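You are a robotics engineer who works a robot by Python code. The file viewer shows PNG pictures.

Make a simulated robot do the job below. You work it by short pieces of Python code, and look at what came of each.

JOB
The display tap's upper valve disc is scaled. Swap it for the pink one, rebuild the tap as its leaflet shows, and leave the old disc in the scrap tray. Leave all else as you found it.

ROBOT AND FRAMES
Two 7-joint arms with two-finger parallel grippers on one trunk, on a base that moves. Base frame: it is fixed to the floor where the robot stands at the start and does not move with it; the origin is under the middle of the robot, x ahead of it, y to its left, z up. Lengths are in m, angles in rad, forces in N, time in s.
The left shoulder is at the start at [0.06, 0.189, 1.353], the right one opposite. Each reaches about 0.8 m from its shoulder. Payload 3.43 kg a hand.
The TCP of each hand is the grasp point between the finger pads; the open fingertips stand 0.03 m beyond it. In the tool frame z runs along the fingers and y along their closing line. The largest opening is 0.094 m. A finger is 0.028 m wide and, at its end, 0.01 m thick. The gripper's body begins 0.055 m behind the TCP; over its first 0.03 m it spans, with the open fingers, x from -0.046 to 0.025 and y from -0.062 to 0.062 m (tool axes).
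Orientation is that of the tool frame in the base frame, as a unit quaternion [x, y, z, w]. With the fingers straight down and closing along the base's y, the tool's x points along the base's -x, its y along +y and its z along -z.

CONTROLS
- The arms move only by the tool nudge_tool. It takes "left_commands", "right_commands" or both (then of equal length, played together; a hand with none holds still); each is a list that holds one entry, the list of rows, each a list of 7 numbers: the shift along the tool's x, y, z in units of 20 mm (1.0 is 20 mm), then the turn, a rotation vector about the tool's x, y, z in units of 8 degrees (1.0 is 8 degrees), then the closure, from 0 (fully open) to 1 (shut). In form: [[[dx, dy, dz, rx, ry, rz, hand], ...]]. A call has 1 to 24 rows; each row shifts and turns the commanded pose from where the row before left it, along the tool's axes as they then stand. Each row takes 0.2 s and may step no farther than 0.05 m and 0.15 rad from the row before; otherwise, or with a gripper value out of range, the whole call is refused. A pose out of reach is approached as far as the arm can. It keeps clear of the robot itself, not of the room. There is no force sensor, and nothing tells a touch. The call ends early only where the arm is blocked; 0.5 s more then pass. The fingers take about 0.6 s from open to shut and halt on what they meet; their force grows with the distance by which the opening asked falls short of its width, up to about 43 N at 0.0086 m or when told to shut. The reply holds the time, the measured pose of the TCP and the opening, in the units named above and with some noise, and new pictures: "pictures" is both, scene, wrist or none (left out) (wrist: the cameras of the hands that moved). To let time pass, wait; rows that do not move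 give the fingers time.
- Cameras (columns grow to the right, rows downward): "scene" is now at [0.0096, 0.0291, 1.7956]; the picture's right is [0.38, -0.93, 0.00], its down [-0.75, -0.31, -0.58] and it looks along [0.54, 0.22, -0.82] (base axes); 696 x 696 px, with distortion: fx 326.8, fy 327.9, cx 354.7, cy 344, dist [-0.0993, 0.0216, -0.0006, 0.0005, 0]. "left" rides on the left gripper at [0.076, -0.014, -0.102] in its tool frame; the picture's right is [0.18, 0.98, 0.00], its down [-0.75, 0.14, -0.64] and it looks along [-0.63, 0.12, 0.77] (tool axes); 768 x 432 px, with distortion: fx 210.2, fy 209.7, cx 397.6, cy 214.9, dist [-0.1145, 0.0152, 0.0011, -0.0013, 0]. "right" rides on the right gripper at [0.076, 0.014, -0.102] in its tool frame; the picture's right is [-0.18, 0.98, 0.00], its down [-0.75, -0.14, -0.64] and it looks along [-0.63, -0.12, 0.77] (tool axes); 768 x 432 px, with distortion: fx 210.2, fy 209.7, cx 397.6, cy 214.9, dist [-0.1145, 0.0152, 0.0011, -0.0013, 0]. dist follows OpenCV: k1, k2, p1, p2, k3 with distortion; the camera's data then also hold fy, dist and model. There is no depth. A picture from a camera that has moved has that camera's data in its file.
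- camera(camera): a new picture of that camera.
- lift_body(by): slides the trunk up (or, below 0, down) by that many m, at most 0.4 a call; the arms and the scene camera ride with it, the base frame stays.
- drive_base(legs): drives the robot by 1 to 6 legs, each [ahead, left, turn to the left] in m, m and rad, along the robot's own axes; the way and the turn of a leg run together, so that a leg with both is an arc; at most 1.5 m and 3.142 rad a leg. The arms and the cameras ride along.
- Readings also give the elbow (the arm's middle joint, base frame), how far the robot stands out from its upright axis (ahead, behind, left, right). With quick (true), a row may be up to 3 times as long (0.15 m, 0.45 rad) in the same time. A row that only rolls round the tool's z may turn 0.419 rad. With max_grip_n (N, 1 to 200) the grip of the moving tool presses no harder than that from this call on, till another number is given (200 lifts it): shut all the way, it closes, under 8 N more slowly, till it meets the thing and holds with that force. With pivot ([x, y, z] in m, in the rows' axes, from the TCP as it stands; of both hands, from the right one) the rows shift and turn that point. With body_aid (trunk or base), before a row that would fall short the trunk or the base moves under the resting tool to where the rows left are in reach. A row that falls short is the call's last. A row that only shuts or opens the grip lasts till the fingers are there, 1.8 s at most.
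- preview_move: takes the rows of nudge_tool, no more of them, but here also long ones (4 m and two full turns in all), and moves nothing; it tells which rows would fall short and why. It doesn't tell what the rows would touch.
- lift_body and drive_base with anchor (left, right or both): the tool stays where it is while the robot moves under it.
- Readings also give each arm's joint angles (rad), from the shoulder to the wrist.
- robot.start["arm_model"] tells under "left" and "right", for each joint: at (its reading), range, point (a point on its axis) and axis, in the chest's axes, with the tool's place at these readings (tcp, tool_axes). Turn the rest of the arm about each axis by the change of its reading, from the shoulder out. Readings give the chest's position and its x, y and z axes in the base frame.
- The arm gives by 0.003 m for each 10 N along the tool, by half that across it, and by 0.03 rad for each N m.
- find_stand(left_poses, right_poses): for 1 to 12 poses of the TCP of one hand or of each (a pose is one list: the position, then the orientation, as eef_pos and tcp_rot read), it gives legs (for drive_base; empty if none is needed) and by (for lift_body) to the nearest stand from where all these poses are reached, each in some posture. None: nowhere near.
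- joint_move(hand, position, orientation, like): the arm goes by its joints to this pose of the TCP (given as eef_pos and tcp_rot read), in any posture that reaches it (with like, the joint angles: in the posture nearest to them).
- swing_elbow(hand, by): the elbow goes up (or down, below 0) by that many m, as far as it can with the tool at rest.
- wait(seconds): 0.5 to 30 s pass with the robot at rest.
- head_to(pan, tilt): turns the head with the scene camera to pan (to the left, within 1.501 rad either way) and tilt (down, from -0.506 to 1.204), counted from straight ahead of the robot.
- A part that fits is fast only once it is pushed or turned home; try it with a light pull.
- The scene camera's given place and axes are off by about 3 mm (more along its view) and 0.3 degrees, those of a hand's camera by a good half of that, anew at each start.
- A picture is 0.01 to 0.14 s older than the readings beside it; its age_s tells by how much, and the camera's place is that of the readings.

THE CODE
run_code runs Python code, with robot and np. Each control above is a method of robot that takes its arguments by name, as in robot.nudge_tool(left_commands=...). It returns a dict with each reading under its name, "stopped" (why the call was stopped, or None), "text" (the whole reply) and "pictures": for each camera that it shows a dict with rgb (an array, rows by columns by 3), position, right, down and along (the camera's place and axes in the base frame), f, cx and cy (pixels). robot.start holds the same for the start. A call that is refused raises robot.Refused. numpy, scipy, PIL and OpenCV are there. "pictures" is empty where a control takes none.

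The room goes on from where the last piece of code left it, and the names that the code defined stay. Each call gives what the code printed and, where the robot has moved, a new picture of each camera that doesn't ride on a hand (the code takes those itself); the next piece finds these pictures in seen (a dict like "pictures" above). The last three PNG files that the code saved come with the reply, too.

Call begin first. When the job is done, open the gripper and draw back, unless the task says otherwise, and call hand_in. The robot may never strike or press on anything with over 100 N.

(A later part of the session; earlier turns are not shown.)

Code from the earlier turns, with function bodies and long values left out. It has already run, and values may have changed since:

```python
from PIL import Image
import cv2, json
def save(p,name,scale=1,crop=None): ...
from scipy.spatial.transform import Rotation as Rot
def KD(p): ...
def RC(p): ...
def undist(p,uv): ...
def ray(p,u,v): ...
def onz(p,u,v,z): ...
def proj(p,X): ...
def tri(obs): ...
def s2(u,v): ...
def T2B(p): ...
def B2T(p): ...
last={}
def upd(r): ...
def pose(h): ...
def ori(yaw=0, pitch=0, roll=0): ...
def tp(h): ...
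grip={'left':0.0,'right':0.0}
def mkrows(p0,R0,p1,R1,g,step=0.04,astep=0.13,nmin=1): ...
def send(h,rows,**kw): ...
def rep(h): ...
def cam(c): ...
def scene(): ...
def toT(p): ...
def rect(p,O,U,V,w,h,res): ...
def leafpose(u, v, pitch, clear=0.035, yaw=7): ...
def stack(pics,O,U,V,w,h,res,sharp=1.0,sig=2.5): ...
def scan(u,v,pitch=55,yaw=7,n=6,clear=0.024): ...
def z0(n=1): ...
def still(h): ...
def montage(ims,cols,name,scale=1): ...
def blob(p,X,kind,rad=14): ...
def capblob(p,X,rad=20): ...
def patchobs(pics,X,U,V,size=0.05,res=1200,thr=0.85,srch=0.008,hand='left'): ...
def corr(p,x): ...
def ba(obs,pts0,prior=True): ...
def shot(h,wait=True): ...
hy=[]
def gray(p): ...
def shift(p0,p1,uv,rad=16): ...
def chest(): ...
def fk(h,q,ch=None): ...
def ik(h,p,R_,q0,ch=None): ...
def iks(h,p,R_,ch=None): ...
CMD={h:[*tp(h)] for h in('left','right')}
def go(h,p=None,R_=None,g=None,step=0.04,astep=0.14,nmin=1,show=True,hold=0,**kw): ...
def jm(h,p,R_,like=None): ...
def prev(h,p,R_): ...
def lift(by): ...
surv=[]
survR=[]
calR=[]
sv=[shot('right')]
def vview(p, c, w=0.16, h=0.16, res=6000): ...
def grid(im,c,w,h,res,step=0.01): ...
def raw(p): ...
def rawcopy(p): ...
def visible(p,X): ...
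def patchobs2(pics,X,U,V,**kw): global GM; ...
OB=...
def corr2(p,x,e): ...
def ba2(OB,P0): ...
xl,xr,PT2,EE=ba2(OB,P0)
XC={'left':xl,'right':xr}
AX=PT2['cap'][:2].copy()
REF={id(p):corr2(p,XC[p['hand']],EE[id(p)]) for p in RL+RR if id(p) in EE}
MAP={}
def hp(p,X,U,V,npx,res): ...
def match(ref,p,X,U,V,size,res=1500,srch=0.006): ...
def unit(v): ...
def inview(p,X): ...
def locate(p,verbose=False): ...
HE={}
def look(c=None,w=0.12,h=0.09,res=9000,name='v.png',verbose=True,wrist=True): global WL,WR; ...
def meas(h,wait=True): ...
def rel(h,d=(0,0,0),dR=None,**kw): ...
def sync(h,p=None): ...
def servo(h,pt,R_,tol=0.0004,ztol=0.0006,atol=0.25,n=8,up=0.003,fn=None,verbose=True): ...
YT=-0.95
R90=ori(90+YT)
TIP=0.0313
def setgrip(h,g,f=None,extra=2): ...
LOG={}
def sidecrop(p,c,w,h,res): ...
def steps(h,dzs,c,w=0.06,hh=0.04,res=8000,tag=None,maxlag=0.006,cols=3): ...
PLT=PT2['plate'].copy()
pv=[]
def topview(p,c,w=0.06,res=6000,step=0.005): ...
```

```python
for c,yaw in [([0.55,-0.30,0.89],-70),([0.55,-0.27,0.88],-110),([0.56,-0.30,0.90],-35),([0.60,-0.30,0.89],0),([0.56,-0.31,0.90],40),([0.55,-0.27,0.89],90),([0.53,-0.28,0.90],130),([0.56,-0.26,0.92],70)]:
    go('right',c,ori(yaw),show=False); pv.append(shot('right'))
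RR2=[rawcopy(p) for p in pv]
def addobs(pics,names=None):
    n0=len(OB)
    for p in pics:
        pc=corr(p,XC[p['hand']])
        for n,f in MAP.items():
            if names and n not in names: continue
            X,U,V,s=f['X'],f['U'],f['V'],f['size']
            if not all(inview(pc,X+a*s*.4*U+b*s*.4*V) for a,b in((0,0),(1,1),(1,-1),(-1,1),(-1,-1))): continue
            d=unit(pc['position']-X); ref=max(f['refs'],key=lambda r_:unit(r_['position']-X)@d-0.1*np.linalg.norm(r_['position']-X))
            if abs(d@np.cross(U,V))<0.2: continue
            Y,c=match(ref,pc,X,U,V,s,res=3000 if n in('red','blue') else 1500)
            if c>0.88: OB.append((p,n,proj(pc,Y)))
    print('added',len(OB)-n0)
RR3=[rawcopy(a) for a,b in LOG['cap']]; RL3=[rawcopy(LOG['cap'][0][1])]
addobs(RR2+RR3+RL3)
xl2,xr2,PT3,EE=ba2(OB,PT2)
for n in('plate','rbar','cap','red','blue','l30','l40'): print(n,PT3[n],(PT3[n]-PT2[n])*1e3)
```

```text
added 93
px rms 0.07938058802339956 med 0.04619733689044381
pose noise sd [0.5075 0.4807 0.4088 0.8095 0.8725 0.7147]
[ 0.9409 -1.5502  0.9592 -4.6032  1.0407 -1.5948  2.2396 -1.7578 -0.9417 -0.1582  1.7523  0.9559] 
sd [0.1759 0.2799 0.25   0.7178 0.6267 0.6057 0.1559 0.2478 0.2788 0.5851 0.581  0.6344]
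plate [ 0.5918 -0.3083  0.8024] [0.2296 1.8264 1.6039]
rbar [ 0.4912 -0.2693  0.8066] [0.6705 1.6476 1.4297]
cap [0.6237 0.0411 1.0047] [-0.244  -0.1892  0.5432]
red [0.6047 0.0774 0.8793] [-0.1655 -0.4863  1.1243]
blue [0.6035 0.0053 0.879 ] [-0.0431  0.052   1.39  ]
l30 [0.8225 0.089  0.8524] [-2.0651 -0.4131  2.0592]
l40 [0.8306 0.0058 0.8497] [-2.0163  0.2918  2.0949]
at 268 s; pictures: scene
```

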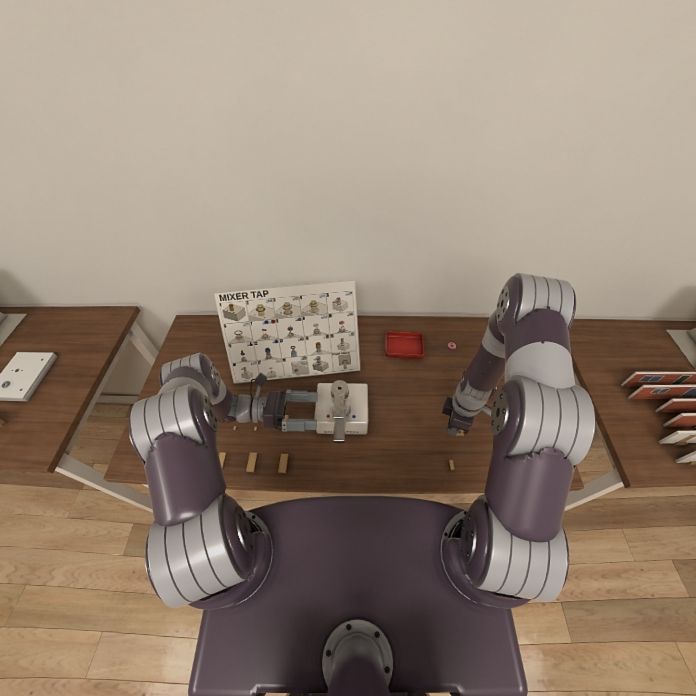

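```python
def ba3(OB,P0,X0,E0):
    names=sorted(set(o[1] for o in OB)); ix={n:i for i,n in enumerate(names)}; G={}
    for p,n,uv in OB: g=G.setdefault(id(p),(p,[],[])); g[1].append(ix[n]); g[2].append(uv)
    G=list(G.values()); nP=len(names); UV=[np.array(g[2]) for g in G]; RCs=[RC(g[0]) for g in G]
    def fastproj(p,Rc,x,e,X):
        pos=p['position']+Rc@x[:3]+e[:3]; R2=cv2.Rodrigues(e[3:])[0]@Rc@cv2.Rodrigues(x[3:])[0]
        Xc=(X-pos)@R2; a=Xc[:,0]/Xc[:,2]; b=Xc[:,1]/Xc[:,2]; k1,k2,p1,p2,_=p['dist']; r2=a*a+b*b; f=1+k1*r2+k2*r2*r2
        return np.stack([p['f']*(a*f+2*p1*a*b+p2*(r2+2*a*a))+p['cx'],p['fy']*(b*f+p1*(r2+2*b*b)+2*p2*a*b)+p['cy']],1)
    def res(x):
        P_=x[12:12+3*nP].reshape(-1,3); E=x[12+3*nP:].reshape(-1,6); r=[]
        for (p,ii,_),uv,Rc,e in zip(G,UV,RCs,E): r.append((fastproj(p,Rc,x[:6] if p['hand']=='left' else x[6:12],e,P_[ii])-uv).ravel()/0.15)
        return np.concatenate(r+[(E/[.0006,.0006,.0006,.001,.001,.001]).ravel(),x[:12]/([.0017]*3+[.003]*3+[.0017]*3+[.003]*3)])
    x=np.concatenate([X0['left'],X0['right']]+[P0[n] for n in names]+[E0.get(id(g[0]),np.zeros(6)) for g in G]); nr=2*len(OB)
    for it in range(6):
        r=res(x); J=np.array([(res(x+1e-7*np.eye(1,len(x),k)[0])-r)/1e-7 for k in range(len(x))]).T
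        w=np.ones(len(r)); w[:nr]=1/np.sqrt(1+(r[:nr]/2)**2)
        H=J.T@(J*w[:,None]); dx=-np.linalg.solve(H,J.T@(w*r)); x=x+dx
    r=res(x); print('last step',abs(dx).max(),'px rms',np.sqrt(np.mean(r[:nr]**2))*.15)
    E=x[12+3*nP:].reshape(-1,6); print('pose noise',E.std(0)*1e3); print(x[:12]*1e3,'\nsd',np.sqrt(np.diag(np.linalg.inv(H)))[:12]*1e3)
    return {'left':x[:6],'right':x[6:12]},{n:x[12+3*i:15+3*i] for n,i in ix.items()},{id(g[0]):e for g,e in zip(G,E)}
XC,PT4,EE=ba3(OB,PT3,{'left':xl2,'right':xr2},EE)
for n in('plate','rbar','cap','red','blue','l30','l40'): print(n,PT4[n],(PT4[n]-PT3[n])*1e3)
def rebuild():
    global REF
    REF={}
    for p,m,uv in OB:
        if id(p) not in REF: REF[id(p)]=corr2(p,XC[p['hand']],EE[id(p)])
    for n in MAP: MAP[n]['X']=PT4[n]; MAP[n]['refs']=[REF[id(p)] for p,m,uv in OB if m==n]
rebuild(); AX=PT4['cap'][:2].copy()
for h,ps in(('left',hy+surv),('right',calR+survR+sv+pv+[a for a,b in LOG['cap']])):
    Rs=[];ts=[];tr=[]
    for p in ps:
        q=corr(p['raw'],XC[h]); Rs.append(p['tR'].T@RC(q)); ts.append(p['tR'].T@(q['position']-p['tp'])); tr.append(p['tR'].T@(p['raw']['position']-p['tp']))
    HE[h]=(Rot.from_matrix(np.array(Rs)).mean().as_matrix(),np.mean(ts,0)); print(h,HE[h][1],np.std(ts,0),'raw',np.mean(tr,0),len(ps))
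def reloc(p,v=False):
    q=corr(p['raw'],XC[p['hand']]); q.update({k:p[k] for k in('raw','hand','tp','tR','w','q')}); return locate(q,v)
LOG['cap']=[(reloc(a,True),reloc(b)) for a,b in LOG['cap']]
for a,b in LOG['cap']: print(a['vp'],a['tp'])
a,b=LOG['cap'][-1]; reloc(b,True)
save(sidecrop(b,[*AX,1.005],0.08,0.05,14000),'v.png')
PLT=PT4['plate'].copy()
montage([topview(reloc(p),PLT) for p in pv if True][:12],4,'m.png')
```

```text
last step 1.2212991454027708e-07 px rms 0.07013049692685247
pose noise [0.5919 0.5821 0.4245 0.5055 0.6062 0.62  ]
[ 0.6946 -1.1438  0.6889 -4.7535  1.4207 -1.7368  2.1932 -1.4888 -1.2298 -0.2783  2.2747  0.6434] 
sd [0.1437 0.2068 0.1987 0.3989 0.379  0.3788 0.1265 0.1831 0.2158 0.3301 0.3721 0.4046]
plate [ 0.5918 -0.3081  0.803 ] [0.0801 0.1586 0.5696]
rbar [ 0.4913 -0.2692  0.8071] [0.1026 0.0492 0.5269]
cap [0.6236 0.041  1.0054] [-0.0768 -0.0614  0.6428]
red [0.6046 0.0773 0.8802] [-0.0712 -0.1491  0.8672]
blue [0.6035 0.0053 0.8798] [-0.0621 -0.0136  0.7645]
l30 [0.8219 0.089  0.8534] [-0.5384 -0.0844  0.9794]
l40 [0.8301 0.0059 0.8506] [-0.4427  0.0732  0.905 ]
left [ 0.0775 -0.0135 -0.1008] [0.0007 0.0008 0.0008] raw [ 0.077  -0.0141 -0.1021] 13
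right [ 0.0775  0.017  -0.1028] [0.0008 0.0009 0.0008] raw [ 0.0761  0.0145 -0.1028] 37
['blue', 'l30', 'l31', 'l32', 'l33', 'l40', 'l41', 'l42'] off [-1.24  0.39  0.88  0.05  0.04 -0.07] sd [0.24 0.19 0.23] rms 0.068
['blue', 'l30', 'l31', 'l32', 'l33', 'l40', 'l41', 'l42'] off [ 0.81  0.65  0.65  0.09 -0.2   0.14] sd [0.24 0.2  0.23] rms 0.07600000000000001
['blue', 'l30', 'l31', 'l32', 'l33', 'l40', 'l41', 'l42'] off [-0.05  0.23 -0.02 -0.04 -0.09  0.41] sd [0.24 0.21 0.23] rms 0.08600000000000001
['blue', 'l30', 'l31', 'l32', 'l33', 'l40', 'l41', 'l42'] off [-0.96  1.3  -0.01  0.11  0.04  0.32] sd [0.24 0.2  0.23] rms 0.068
['blue', 'l30', 'l31', 'l32', 'l33', 'l40', 'l41', 'l42'] off [ 0.72 -0.85 -0.11 -0.29 -0.17  0.18] sd [0.24 0.2  0.23] rms 0.07800000000000001
['blue', 'l30', 'l31', 'l32', 'l33', 'l40', 'l41', 'l42', 'l43'] off [ 0.23  0.22 -0.21 -0.32 -0.2   0.55] sd [0.24 0.21 0.22] rms 0.098
['blue', 'l30', 'l31', 'l32', 'l33', 'l40', 'l41', 'l42', 'l43'] off [ 0.63 -0.69  0.46 -0.22 -0.26  0.58] sd [0.25 0.23 0.22] rms 0.09200000000000001
[0.624  0.0414 1.032 ] [0.6237 0.0415 1.0324]
[0.6233 0.0408 1.0336] [0.6234 0.0404 1.0337]
[0.6245 0.041  1.0356] [0.624  0.0406 1.0345]
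[0.6236 0.041  1.0366] [0.6236 0.0402 1.0374]
[0.6236 0.0409 1.0383] [0.6232 0.0405 1.0378]
[0.6229 0.04   1.0423] [0.6235 0.0407 1.0415]
[0.6238 0.0405 1.0445] [0.6242 0.0399 1.0444]
['l30', 'l40', 'red'] off [ 0.03 -0.83 -1.25  0.07  0.26  0.1 ] sd [0.21 0.22 0.22] rms 0.06999999999999999
at 268 s; pictures: v.png, m.png
```

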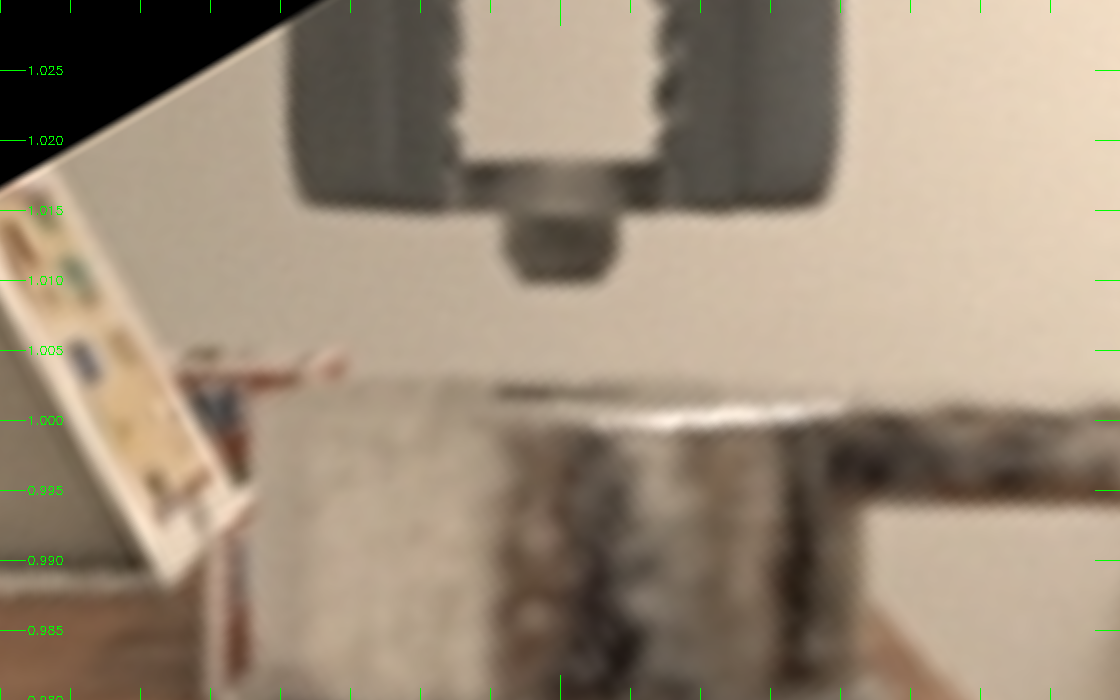

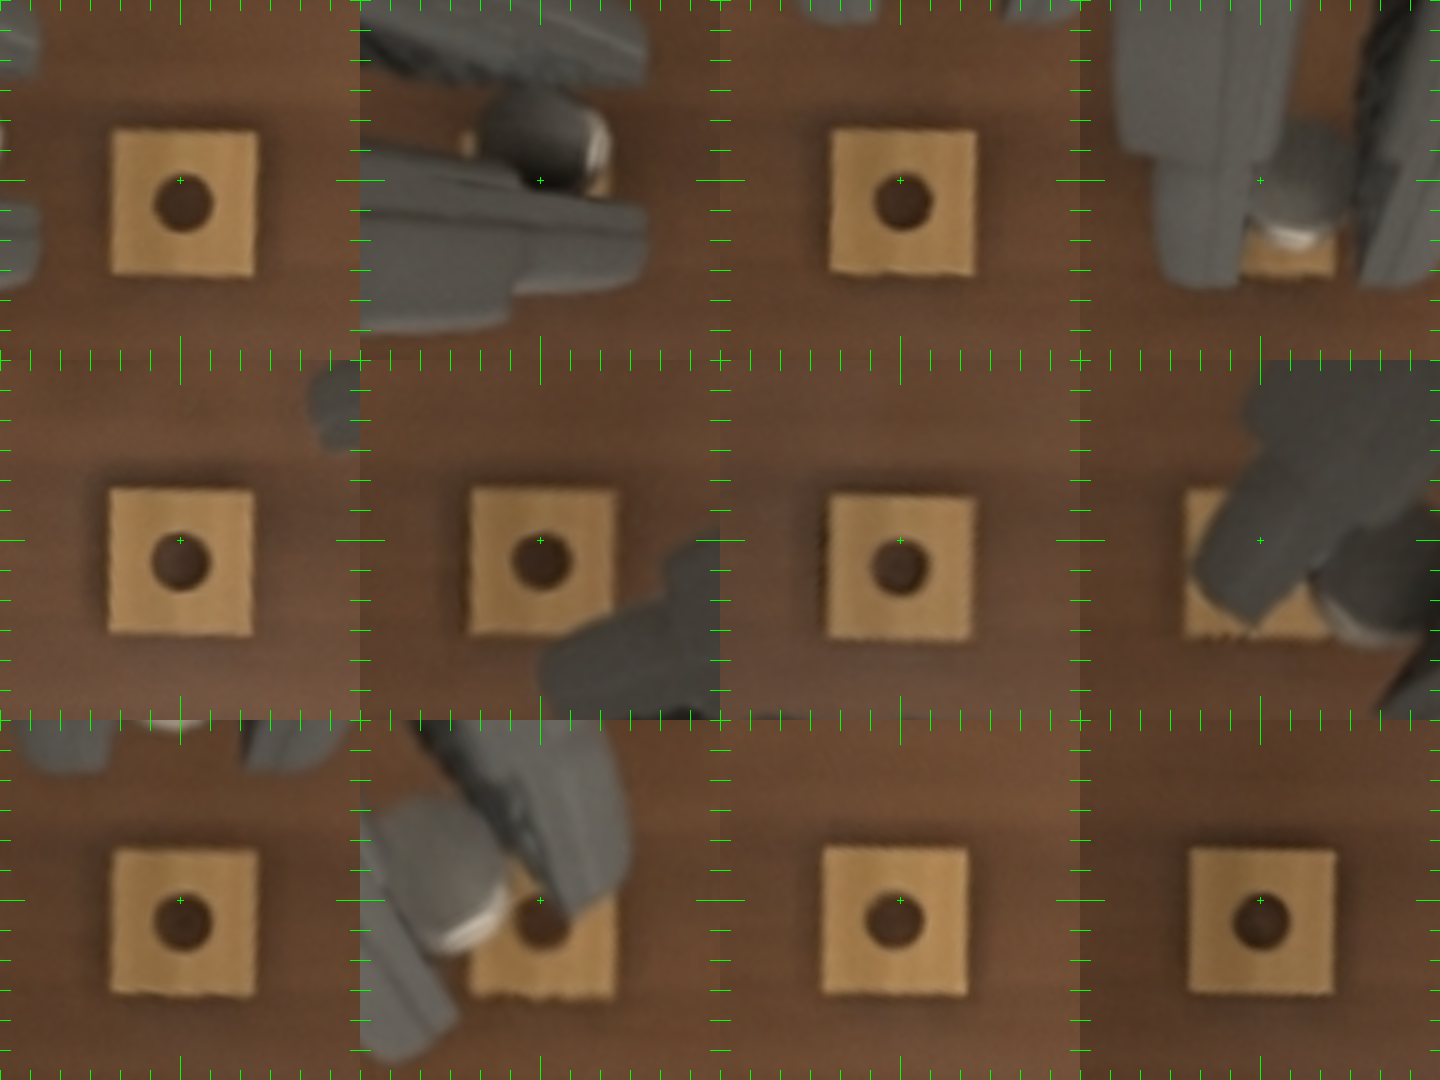

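```python
TIP=0.030
R0_=ori(0)
HOLE=np.array([0.5881,-0.3084])
capspot=np.array([*(HOLE+[0.0003,-0.0003]),0.843])
go('right',capspot+[0,0,0.03],R0_)
servo('right',capspot,R0_)
def wristcrop(p,k=3): return np.array(Image.fromarray(p['rgb'][100:260,310:470]).resize((160*k,160*k),Image.LANCZOS))
def wsteps(h,dzs,tag=None,maxlag=0.002,cols=4,k=3):
    ims=[]
    for dz in dzs:
        rel(h,(0,0,dz),nmin=2); a=meas(h); lag=CMD[h][0]-a['vp']
        print('cmd z %.4f'%CMD[h][0][2],'vp',a['vp'],'read',a['tp'],'lag',(lag*1e3).round(1),'nf',a['nf'],'w',a['w'],'tilt',np.degrees(Rot.from_matrix(a['vR']@CMD[h][1].T).as_rotvec()).round(2))
        ims.append(wristcrop(a,k))
        if tag: LOG.setdefault(tag,[]).append(a)
        if abs(lag[2])>maxlag: print('lag limit'); break
    montage(ims,min(cols,len(ims)),'m.png'); return a
a=wsteps('right',[-0.003,-0.003,-0.002,-0.0015],tag='capdown')
```

```text
right at [ 0.5884 -0.3094  0.8733] err mm [ 0.  -0.7  0.3] deg [0.24 0.08 0.07] w 0.0144
  servo 0 e [ -1.63  -0.4  -28.17] deg [-0.39  0.03 -0.09] nf 3
  servo 1 e [ 1.37  0.23 -0.18] deg [ 0.1  -0.11 -0.06] nf 3
  servo 2 e [ 0.47 -0.5  -0.76] deg [ 0.21 -0.07  0.02] nf 3
  servo 3 e [-1.08  0.15 -0.07] deg [ 0.12 -0.05 -0.08] nf 3
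  servo 4 e [ 0.45 -0.21 -0.18] deg [-0.23  0.45  0.01] nf 3
  servo 5 e [ 0.19 -0.19  0.49] deg [-0.3  -0.12 -0.06] nf 3
  servo 6 e [-1.18 -0.4  -0.53] deg [ 0.28 -0.22  0.39] nf 2
  servo 7 e [-0.35  0.69  0.67] deg [-0.34  0.15 -0.2 ] nf 3
cmd z 0.8400 vp [ 0.5875 -0.31    0.8393] read [ 0.588  -0.3096  0.8395] lag [0.9 1.3 0.7] nf 3 w 0.0144 tilt [ 0.32 -0.15  0.13]
cmd z 0.8370 vp [ 0.5881 -0.3092  0.8373] read [ 0.5874 -0.3092  0.8374] lag [ 0.3  0.5 -0.3] nf 2 w 0.0144 tilt [ 0.2  -0.21  0.08]
cmd z 0.8350 vp [ 0.5881 -0.3096  0.8357] read [ 0.5889 -0.309   0.8345] lag [ 0.3  0.9 -0.7] nf 2 w 0.0144 tilt [ 0.22 -0.08  0.09]
cmd z 0.8335 vp [ 0.5881 -0.3096  0.8354] read [ 0.5889 -0.309   0.8343] lag [ 0.3  0.9 -1.9] nf 2 w 0.0144 tilt [ 0.2  -0.08  0.09]
at 285 s; pictures: scene, m.png
```

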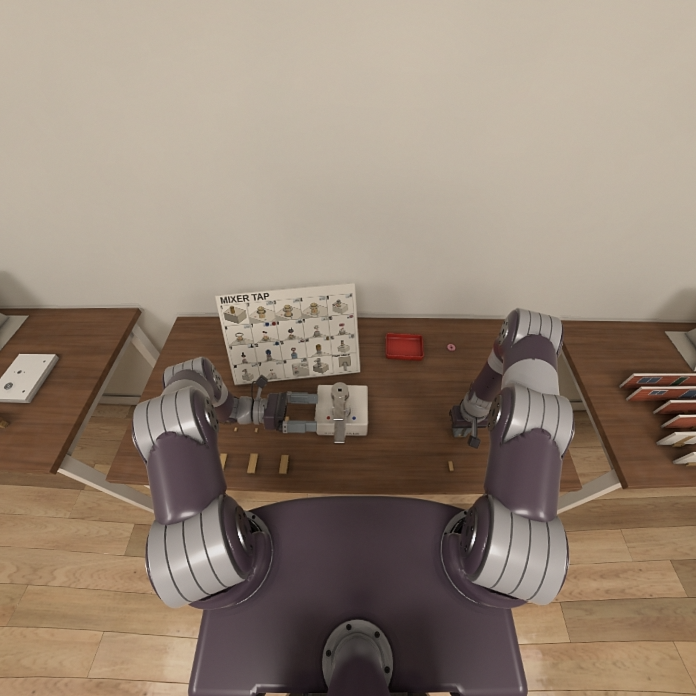

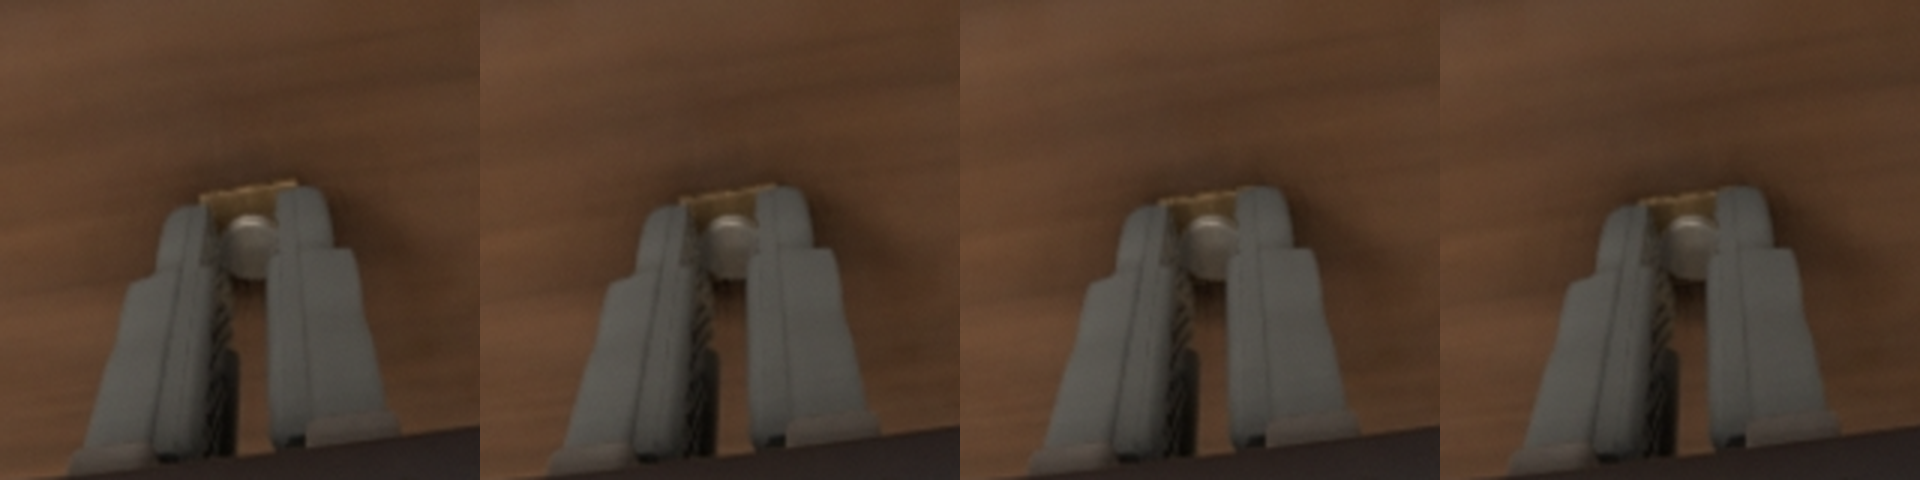

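```python
def gw(w): return float(np.clip(1-w/0.094,0,1))
SPOT={'cap':dict(vp=a['vp'].copy(),R=R0_)}
rel('right',(0,0,0.001),nmin=2)
setgrip('right',gw(0.030),None,3)
rel('right',(0,0,0.015),nmin=2); a1=meas('right')
rel('right',(0.01,0,0.03)); a2=meas('right')
montage([wristcrop(a1,4),wristcrop(a2,4),topview(a2,[*HOLE,0.809],0.06,10000)],3,'m.png')
```

```text
right width 0.0304
at 290 s; pictures: scene, m.png
```

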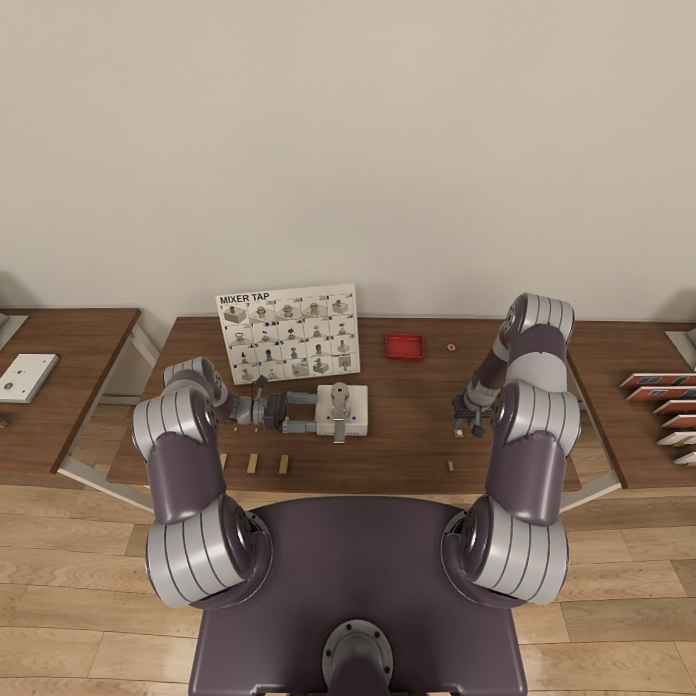

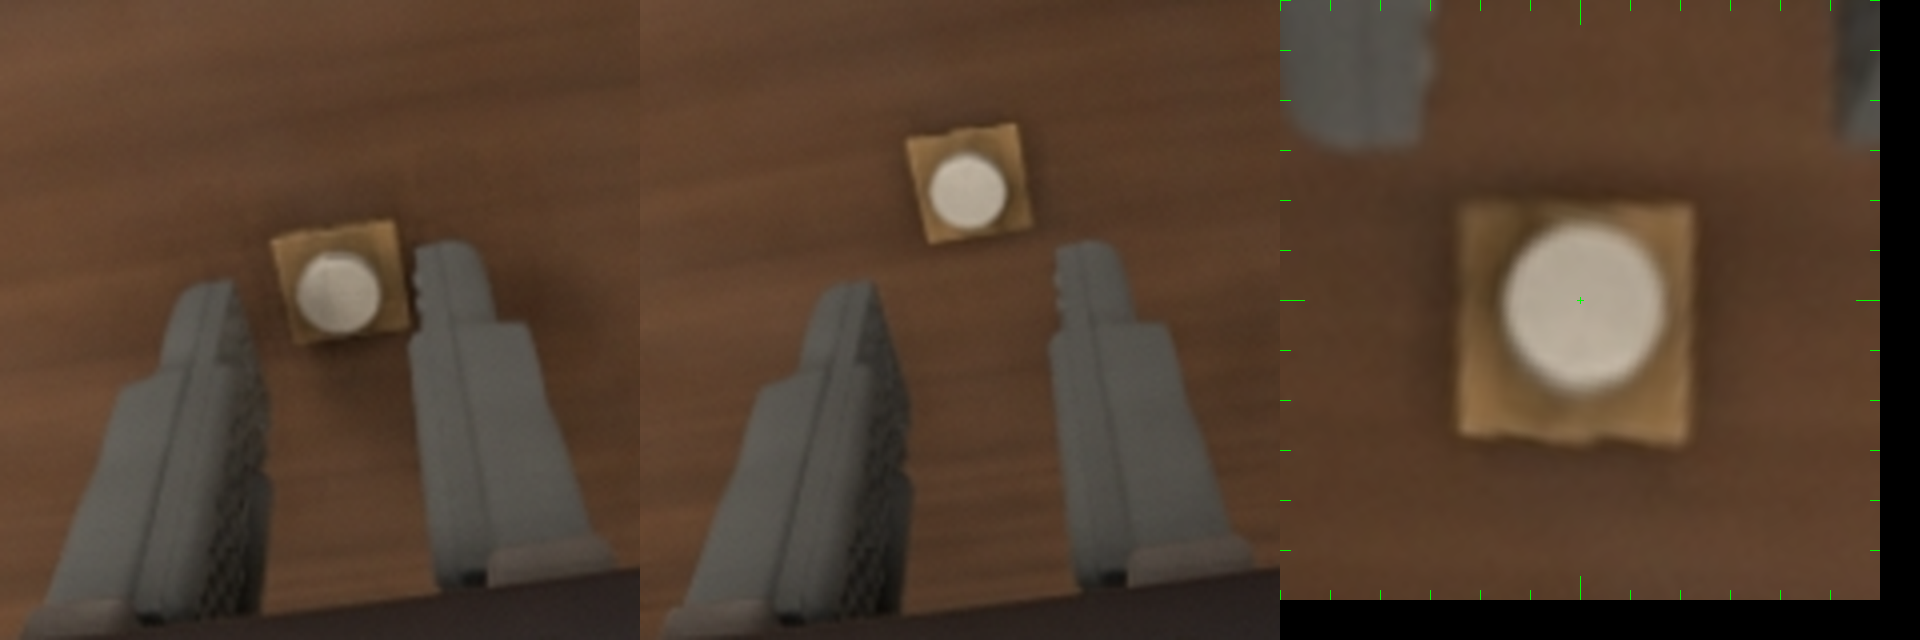

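```python
MAP.pop('plate',None)
RY=ori(YT)
go('right',[0.60,-0.28,1.08],RY,g=gw(0.062))
go('right',[AX[0]+0.03,AX[1],1.065],RY)
t1=meas('right')
go('right',[*AX,1.05],RY)
servo('right',[*AX,1.04],RY,tol=0.0006,ztol=0.001,n=4)
t2=meas('right'); LOG['levertop']=[t1,t2]
montage([topview(t1,[*AX,1.0015],0.06,10000),topview(t2,[*AX,1.0015],0.06,10000)],2,'m.png')
servo('right',[*AX,0.984+TIP],RY,tol=0.0004,ztol=0.001,n=6)
look([*AX,0.99],0.10,0.07,10000)
```

```text
right at [ 0.5992 -0.281   1.0795] err mm [-0.8 -1.  -0.5] deg [-0.13 -0.1   0.08] w 0.0626
right at [0.6516 0.0418 1.064 ] err mm [-2.   0.8 -1. ] deg [-0.11  0.02  0.08] w 0.0626
right at [0.6206 0.0411 1.0492] err mm [-3.   0.  -0.8] deg [-0.03 -0.23  0.08] w 0.0626
  servo 0 e [ 3.2  -1.19 -9.18] deg [ 0.21  0.16 -0.13] nf 6
  servo 1 e [-1.97  0.75 -0.62] deg [-0.2  -0.07 -0.1 ] nf 6
  servo 2 e [-0.37  0.51 -0.38] deg [-0.23 -0.1  -0.07] nf 5
  servo 3 e [-0.7   0.08 -0.18] deg [ 0.29 -0.14 -0.09] nf 6
  servo 0 e [ -0.69   0.11 -26.18] deg [ 0.29 -0.14 -0.09] nf 6
  servo 1 e [ 1.43  0.16 -0.82] deg [-0.08  0.3  -0.1 ] nf 5
  servo 2 e [0.07 0.29 0.36] deg [-0.04 -0.26 -0.06] nf 5
  servo 3 e [ 0.43  0.45 -0.45] deg [-0.    0.21 -0.07] nf 5
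  servo 4 e [0.2  0.22 0.45] deg [ 0.05  0.24 -0.08] nf 5
['l30', 'l40', 'red'] off [ 0.03 -0.84 -1.22  0.08  0.27  0.1 ] sd [0.22 0.22 0.22] rms 0.07600000000000001
['l00', 'l01', 'l02', 'rbar', 'red'] off [-0.74  0.23  0.7   0.38  0.05 -0.55] sd [0.21 0.25 0.19] rms 0.09200000000000001
right vp [0.6234 0.0408 1.0136] read [0.6243 0.0409 1.0135] cmd [0.6236 0.041  1.014 ] w 0.0626
at 308 s; pictures: scene, m.png, v.png
```

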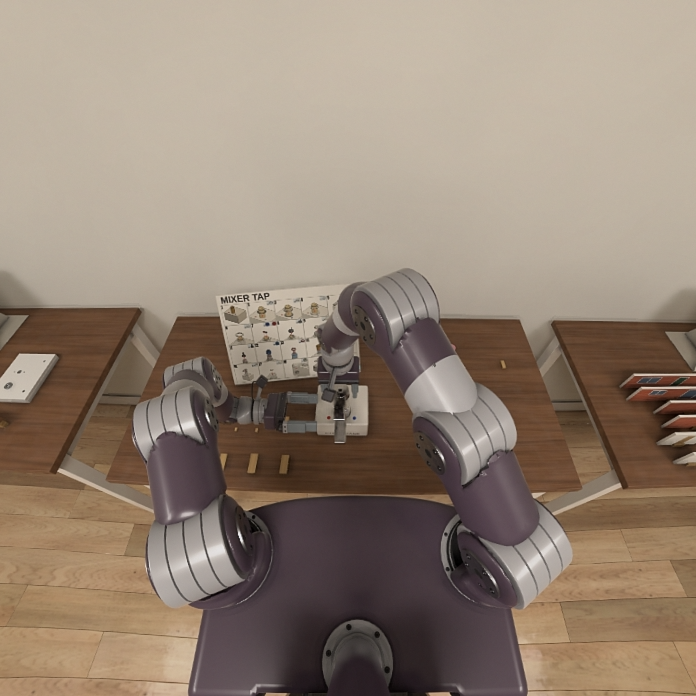

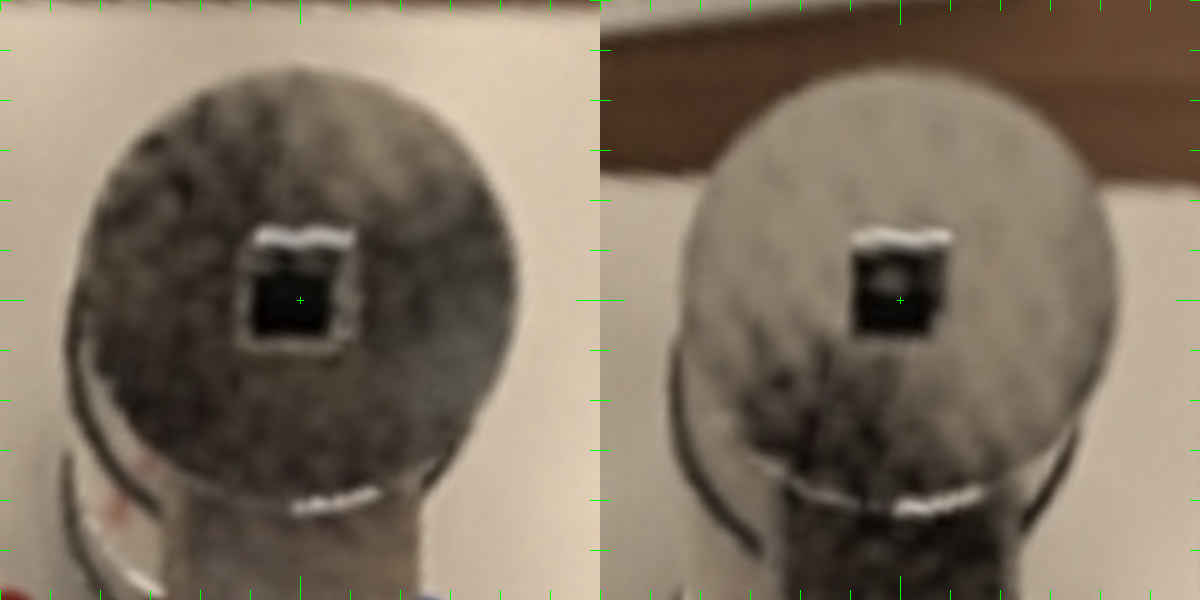

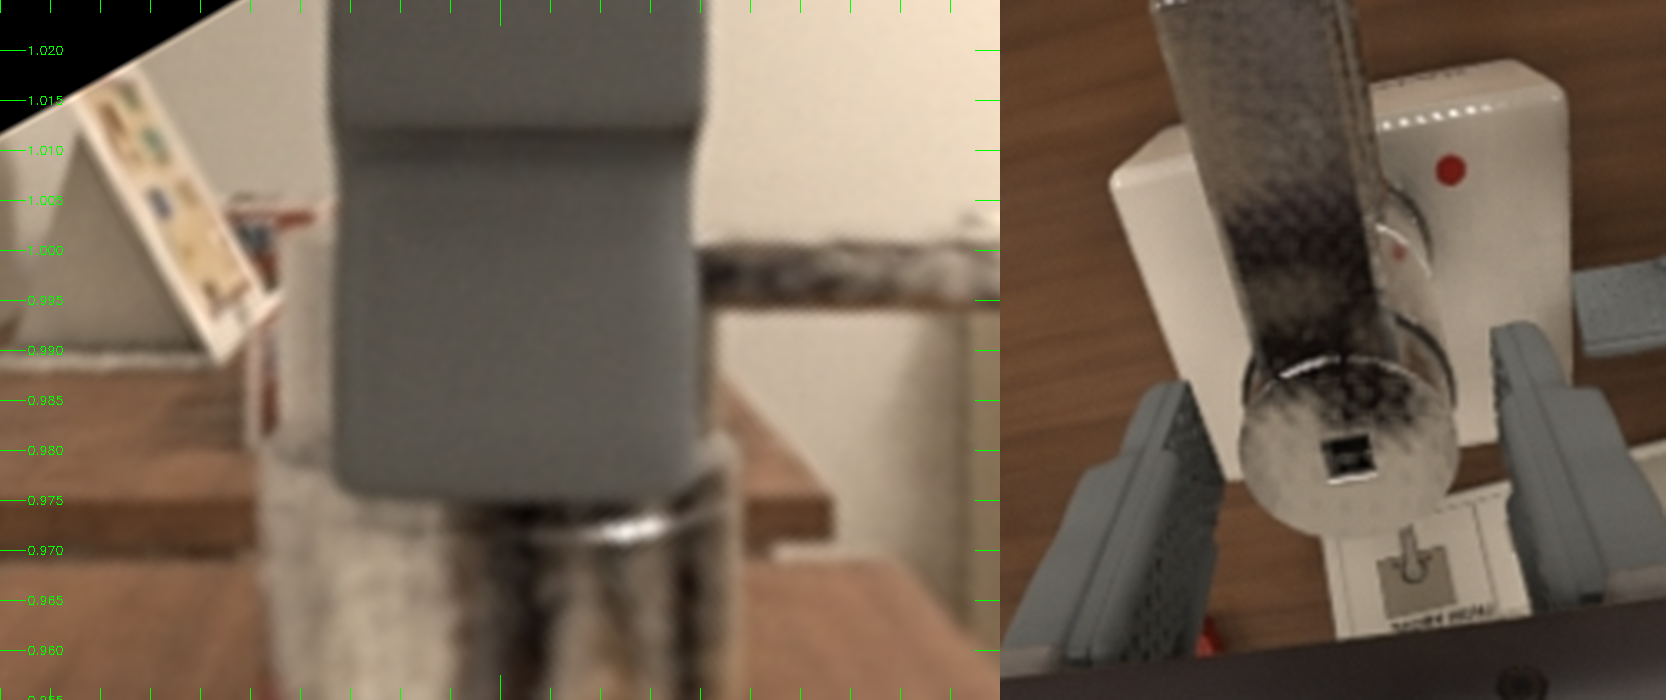

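```python
setgrip('right',1.0,35,4)
a=meas('right'); b=meas('left',False); LOG['lever']=[(a,b)]; print(a['vp'])
steps('right',[0.0015,0.0015,0.002,0.004,0.006,0.008],[*AX,0.995],w=0.08,hh=0.06,res=6000,tag='lever',maxlag=0.004)
```

```text
right width 0.043
[0.624  0.0409 1.0132]
cmd z 1.0155 vp [0.6243 0.0416 1.0149] lag [-0.7 -0.6  0.6] w 0.043 tilt [-0.24 -0.02 -0.07]
cmd z 1.0170 vp [0.6233 0.0414 1.0166] lag [ 0.3 -0.3  0.4] w 0.043 tilt [-0.18 -0.05 -0.06]
cmd z 1.0190 vp [0.6238 0.0413 1.018 ] lag [-0.2 -0.2  1. ] w 0.043 tilt [-0.14 -0.01 -0.02]
cmd z 1.0230 vp [0.6241 0.0422 1.0229] lag [-0.5 -1.2  0.1] w 0.043 tilt [-0.22 -0.04 -0.09]
cmd z 1.0290 vp [0.6245 0.0413 1.0291] lag [-0.9 -0.2 -0.1] w 0.043 tilt [-0.21 -0.02 -0.07]
cmd z 1.0370 vp [0.6243 0.0409 1.0365] lag [-0.7  0.1  0.5] w 0.043 tilt [-0.14  0.06 -0.05]
at 318 s; pictures: scene, m.png
```

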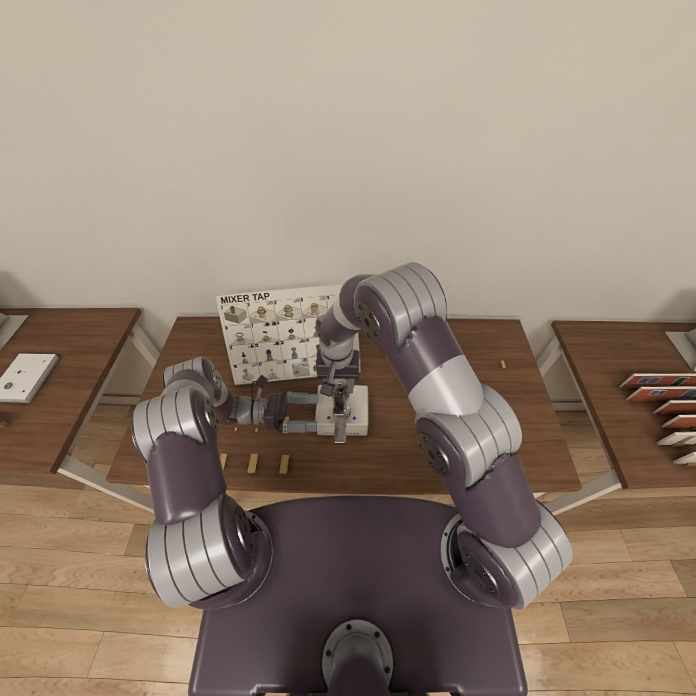

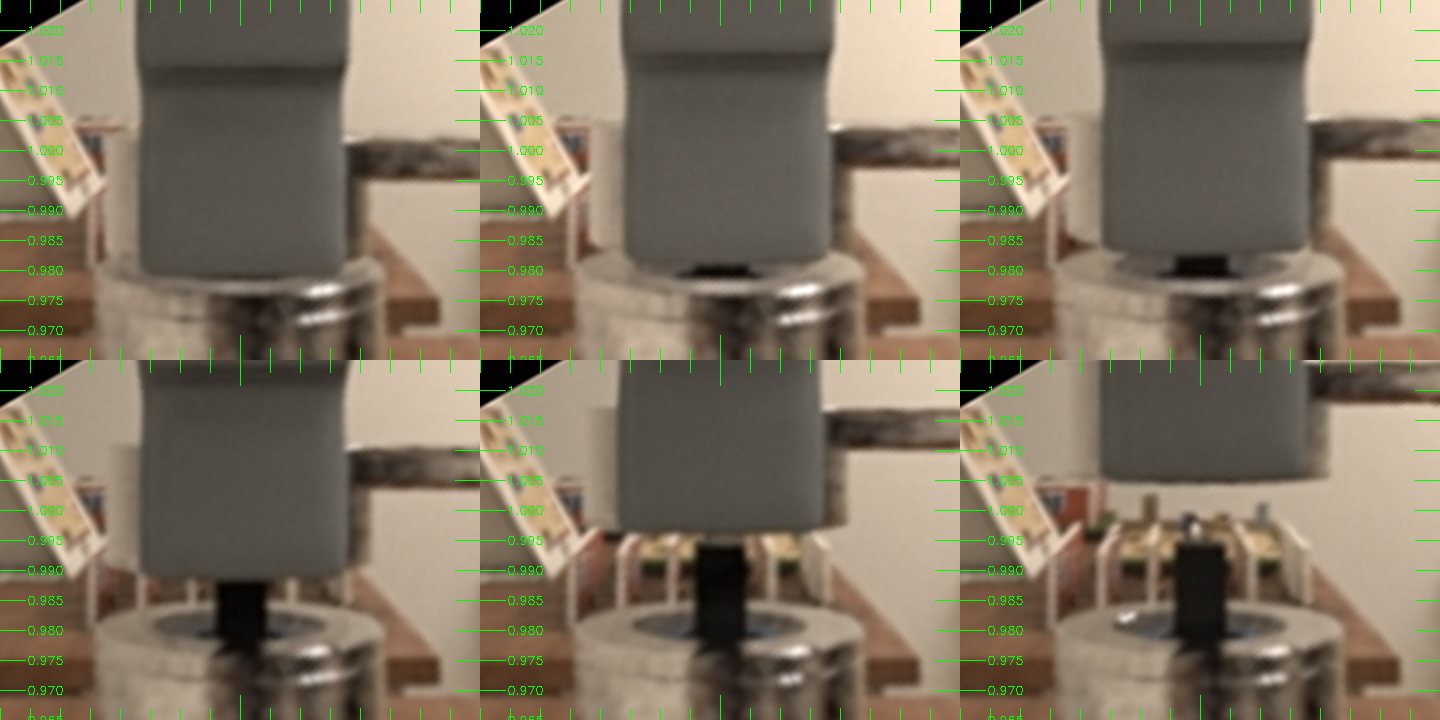

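```python
def zest(a): return a['vp'][2] if a['nf']>=2 else (a['vp'][2]+a['tp'][2])/2
def putdown(name,xy,zc,R_,zsafe=1.08,h='right'):
    p=CMD[h][0].copy(); p[2]=max(p[2],zsafe); go(h,p,show=False)
    go(h,[xy[0],min(xy[1],-0.16),zsafe],R_,show=False); go(h,[*xy,zsafe],R_,show=False)
    go(h,[*xy,zc+0.02],R_,show=False)
    servo(h,[*xy,zc+0.006],R_,tol=0.0012,ztol=0.001,atol=0.3,n=4)
    return wsteps(h,[-0.003,-0.002,-0.0015,-0.0012],tag=name+'_down',maxlag=0.0017)
a=putdown('lever',(0.56,-0.40),0.8315,RY)
```

```text
servo 0 e [  0.71  -0.34 -10.83] deg [0.2  0.03 0.12] nf 1
  servo 1 e [-0.05 -1.21 -2.55] deg [ 0.12 -0.01  0.1 ] nf 1
  servo 2 e [ 0.79  1.87 -0.15] deg [-0.38 -0.06  0.11] nf 1
  servo 3 e [ 0.16 -0.95 -0.33] deg [ 0.07 -0.01  0.  ] nf 1
cmd z 0.8345 vp [ 0.5603 -0.3989  0.8348] read [ 0.5597 -0.3991  0.8338] lag [-0.3 -1.1 -0.3] nf 1 w 0.043 tilt [-0.05  0.08 -0.18]
cmd z 0.8325 vp [ 0.5592 -0.3988  0.8319] read [ 0.561  -0.3984  0.8311] lag [ 0.8 -1.2  0.6] nf 1 w 0.043 tilt [-0.04  0.14 -0.12]
cmd z 0.8310 vp [ 0.5601 -0.3983  0.8312] read [ 0.5604 -0.3976  0.8294] lag [-0.1 -1.7 -0.2] nf 1 w 0.043 tilt [-0.16 -0.03 -0.11]
cmd z 0.8298 vp [ 0.5601 -0.3983  0.8312] read [ 0.5604 -0.3976  0.8294] lag [-0.1 -1.7 -1.4] nf 1 w 0.043 tilt [-0.16 -0.03 -0.1 ]
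at 333 s; pictures: scene, m.png
```

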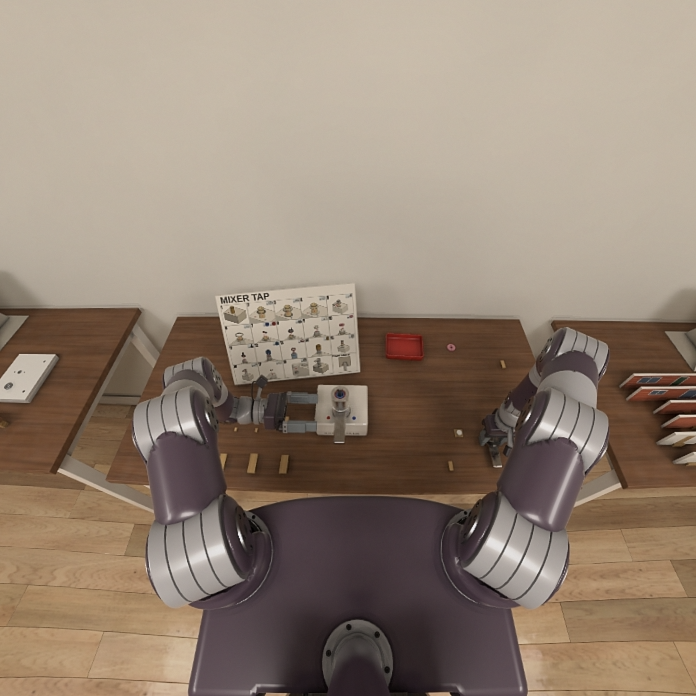

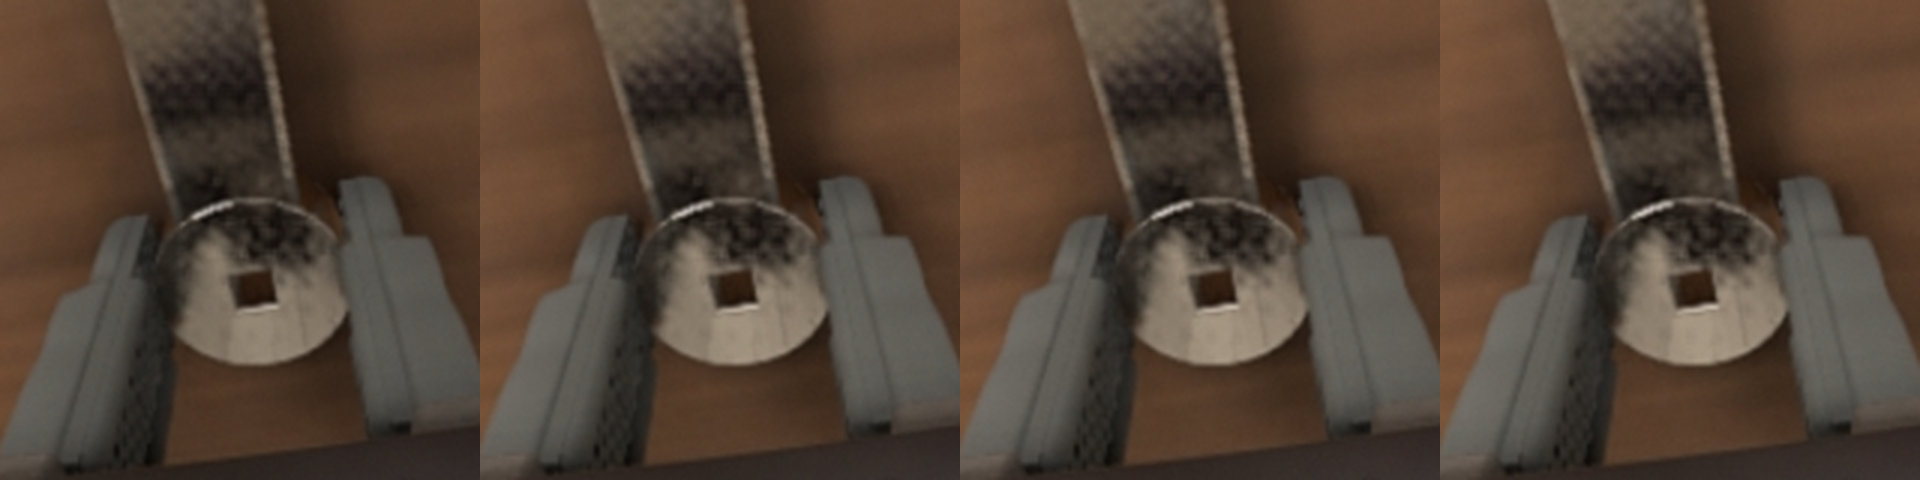

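```python
a=wsteps('right',[-0.0012],tag='lever_down',maxlag=0.004)
def release(name,wopen,R_,back=0.0015,h='right'):
    rel(h,(0,0,back),nmin=2); a0=meas(h)
    setgrip(h,gw(wopen),None,3); a1=meas(h)
    rel(h,(0,0,0.012),nmin=2); a2=meas(h)
    rel(h,(0,0,0.05),nmin=2); a3=meas(h)
    SPOT[name]=dict(vp=(a0['vp']+(a0['vp'] if a0['nf']>=2 else a0['tp']))/2,R=R_,pics=[a0,a1,a2,a3],wopen=wopen)
    print(name,SPOT[name]['vp'])
    montage([np.array(Image.fromarray(p['rgb'][40:260,290:490]).resize((450,495),Image.LANCZOS)) for p in(a0,a1,a2,a3)],4,'m.png')
if CMD['right'][0][2]-a['vp'][2]<-0.0018: release('lever',0.062,RY,0.002)
```

```text
cmd z 0.8286 vp [ 0.5601 -0.3983  0.8312] read [ 0.5604 -0.3976  0.8294] lag [-0.1 -1.7 -2.6] nf 1 w 0.043 tilt [-0.16 -0.03 -0.1 ]
right width 0.0621
lever [ 0.5602 -0.398   0.8303]
at 340 s; pictures: scene, m.png
```

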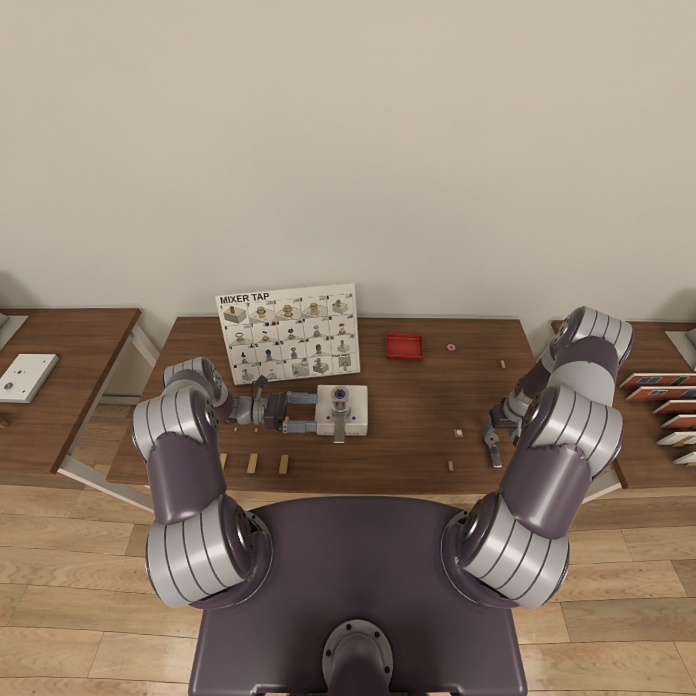

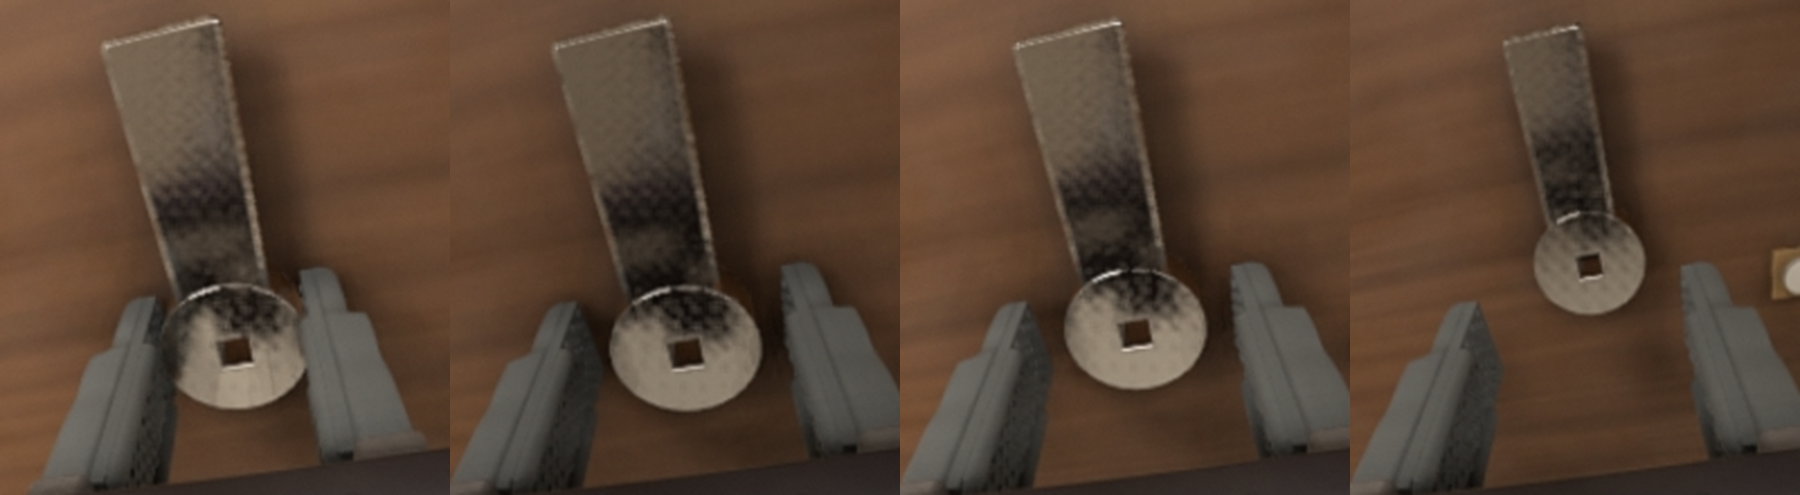

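```python
def totap(z,R_,wopen,zsafe=1.08,h='right'):
    p=CMD[h][0].copy(); p[2]=max(p[2],zsafe); go(h,p,show=False,g=None if wopen is None else gw(wopen))
    go(h,[*AX,zsafe],R_,show=False)
    sync(h)
    go(h,[*AX,z],R_,show=False)
totap(1.045,R90,0.066)
t1=meas('right'); LOG['shroudtop']=t1
servo('right',[*AX,1.03],R90,tol=0.001,ztol=0.002,n=3)
servo('right',[*AX,0.985],R90,tol=0.0005,ztol=0.001,n=6)
look([*AX,0.965],0.10,0.09,8000)
save(topview(t1,[*AX,0.981],0.06,10000),'m.png')
```

```text
servo 0 e [ -1.68   0.45 -16.1 ] deg [ 0.08 -0.04 -0.13] nf 9
  servo 1 e [1.33 0.8  0.56] deg [ 0.21 -0.04 -0.11] nf 9
  servo 2 e [-0.96  0.56 -0.51] deg [-0.36 -0.07  0.33] nf 8
  servo 0 e [ -0.98   0.58 -45.51] deg [-0.36 -0.07  0.33] nf 8
  servo 1 e [ 0.71 -0.3   0.78] deg [0.16 0.19 0.  ] nf 9
  servo 2 e [ 0.69 -0.27  0.27] deg [0.16 0.18 0.  ] nf 9
  servo 3 e [ 0.73 -1.22  0.13] deg [0.15 0.2  0.01] nf 9
  servo 4 e [ 0.34  0.09 -0.5 ] deg [-0.27 -0.35  0.04] nf 9
  servo 5 e [-0.33  0.34  0.23] deg [-0.25  0.13 -0.  ] nf 9
['l30', 'l40', 'red'] off [ 0.03 -0.86 -1.21  0.07  0.26  0.11] sd [0.22 0.22 0.22] rms 0.072
['blue', 'l23', 'l30', 'l31', 'l32', 'l33', 'l40', 'l41', 'l42'] off [ 0.24 -0.19  0.17 -0.4  -0.07  0.15] sd [0.19 0.17 0.2 ] rms 0.096
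right vp [0.6239 0.0407 0.9848] read [0.6237 0.0412 0.9853] cmd [0.6236 0.041  0.985 ] w 0.066
at 358 s; pictures: scene, v.png, m.png
```

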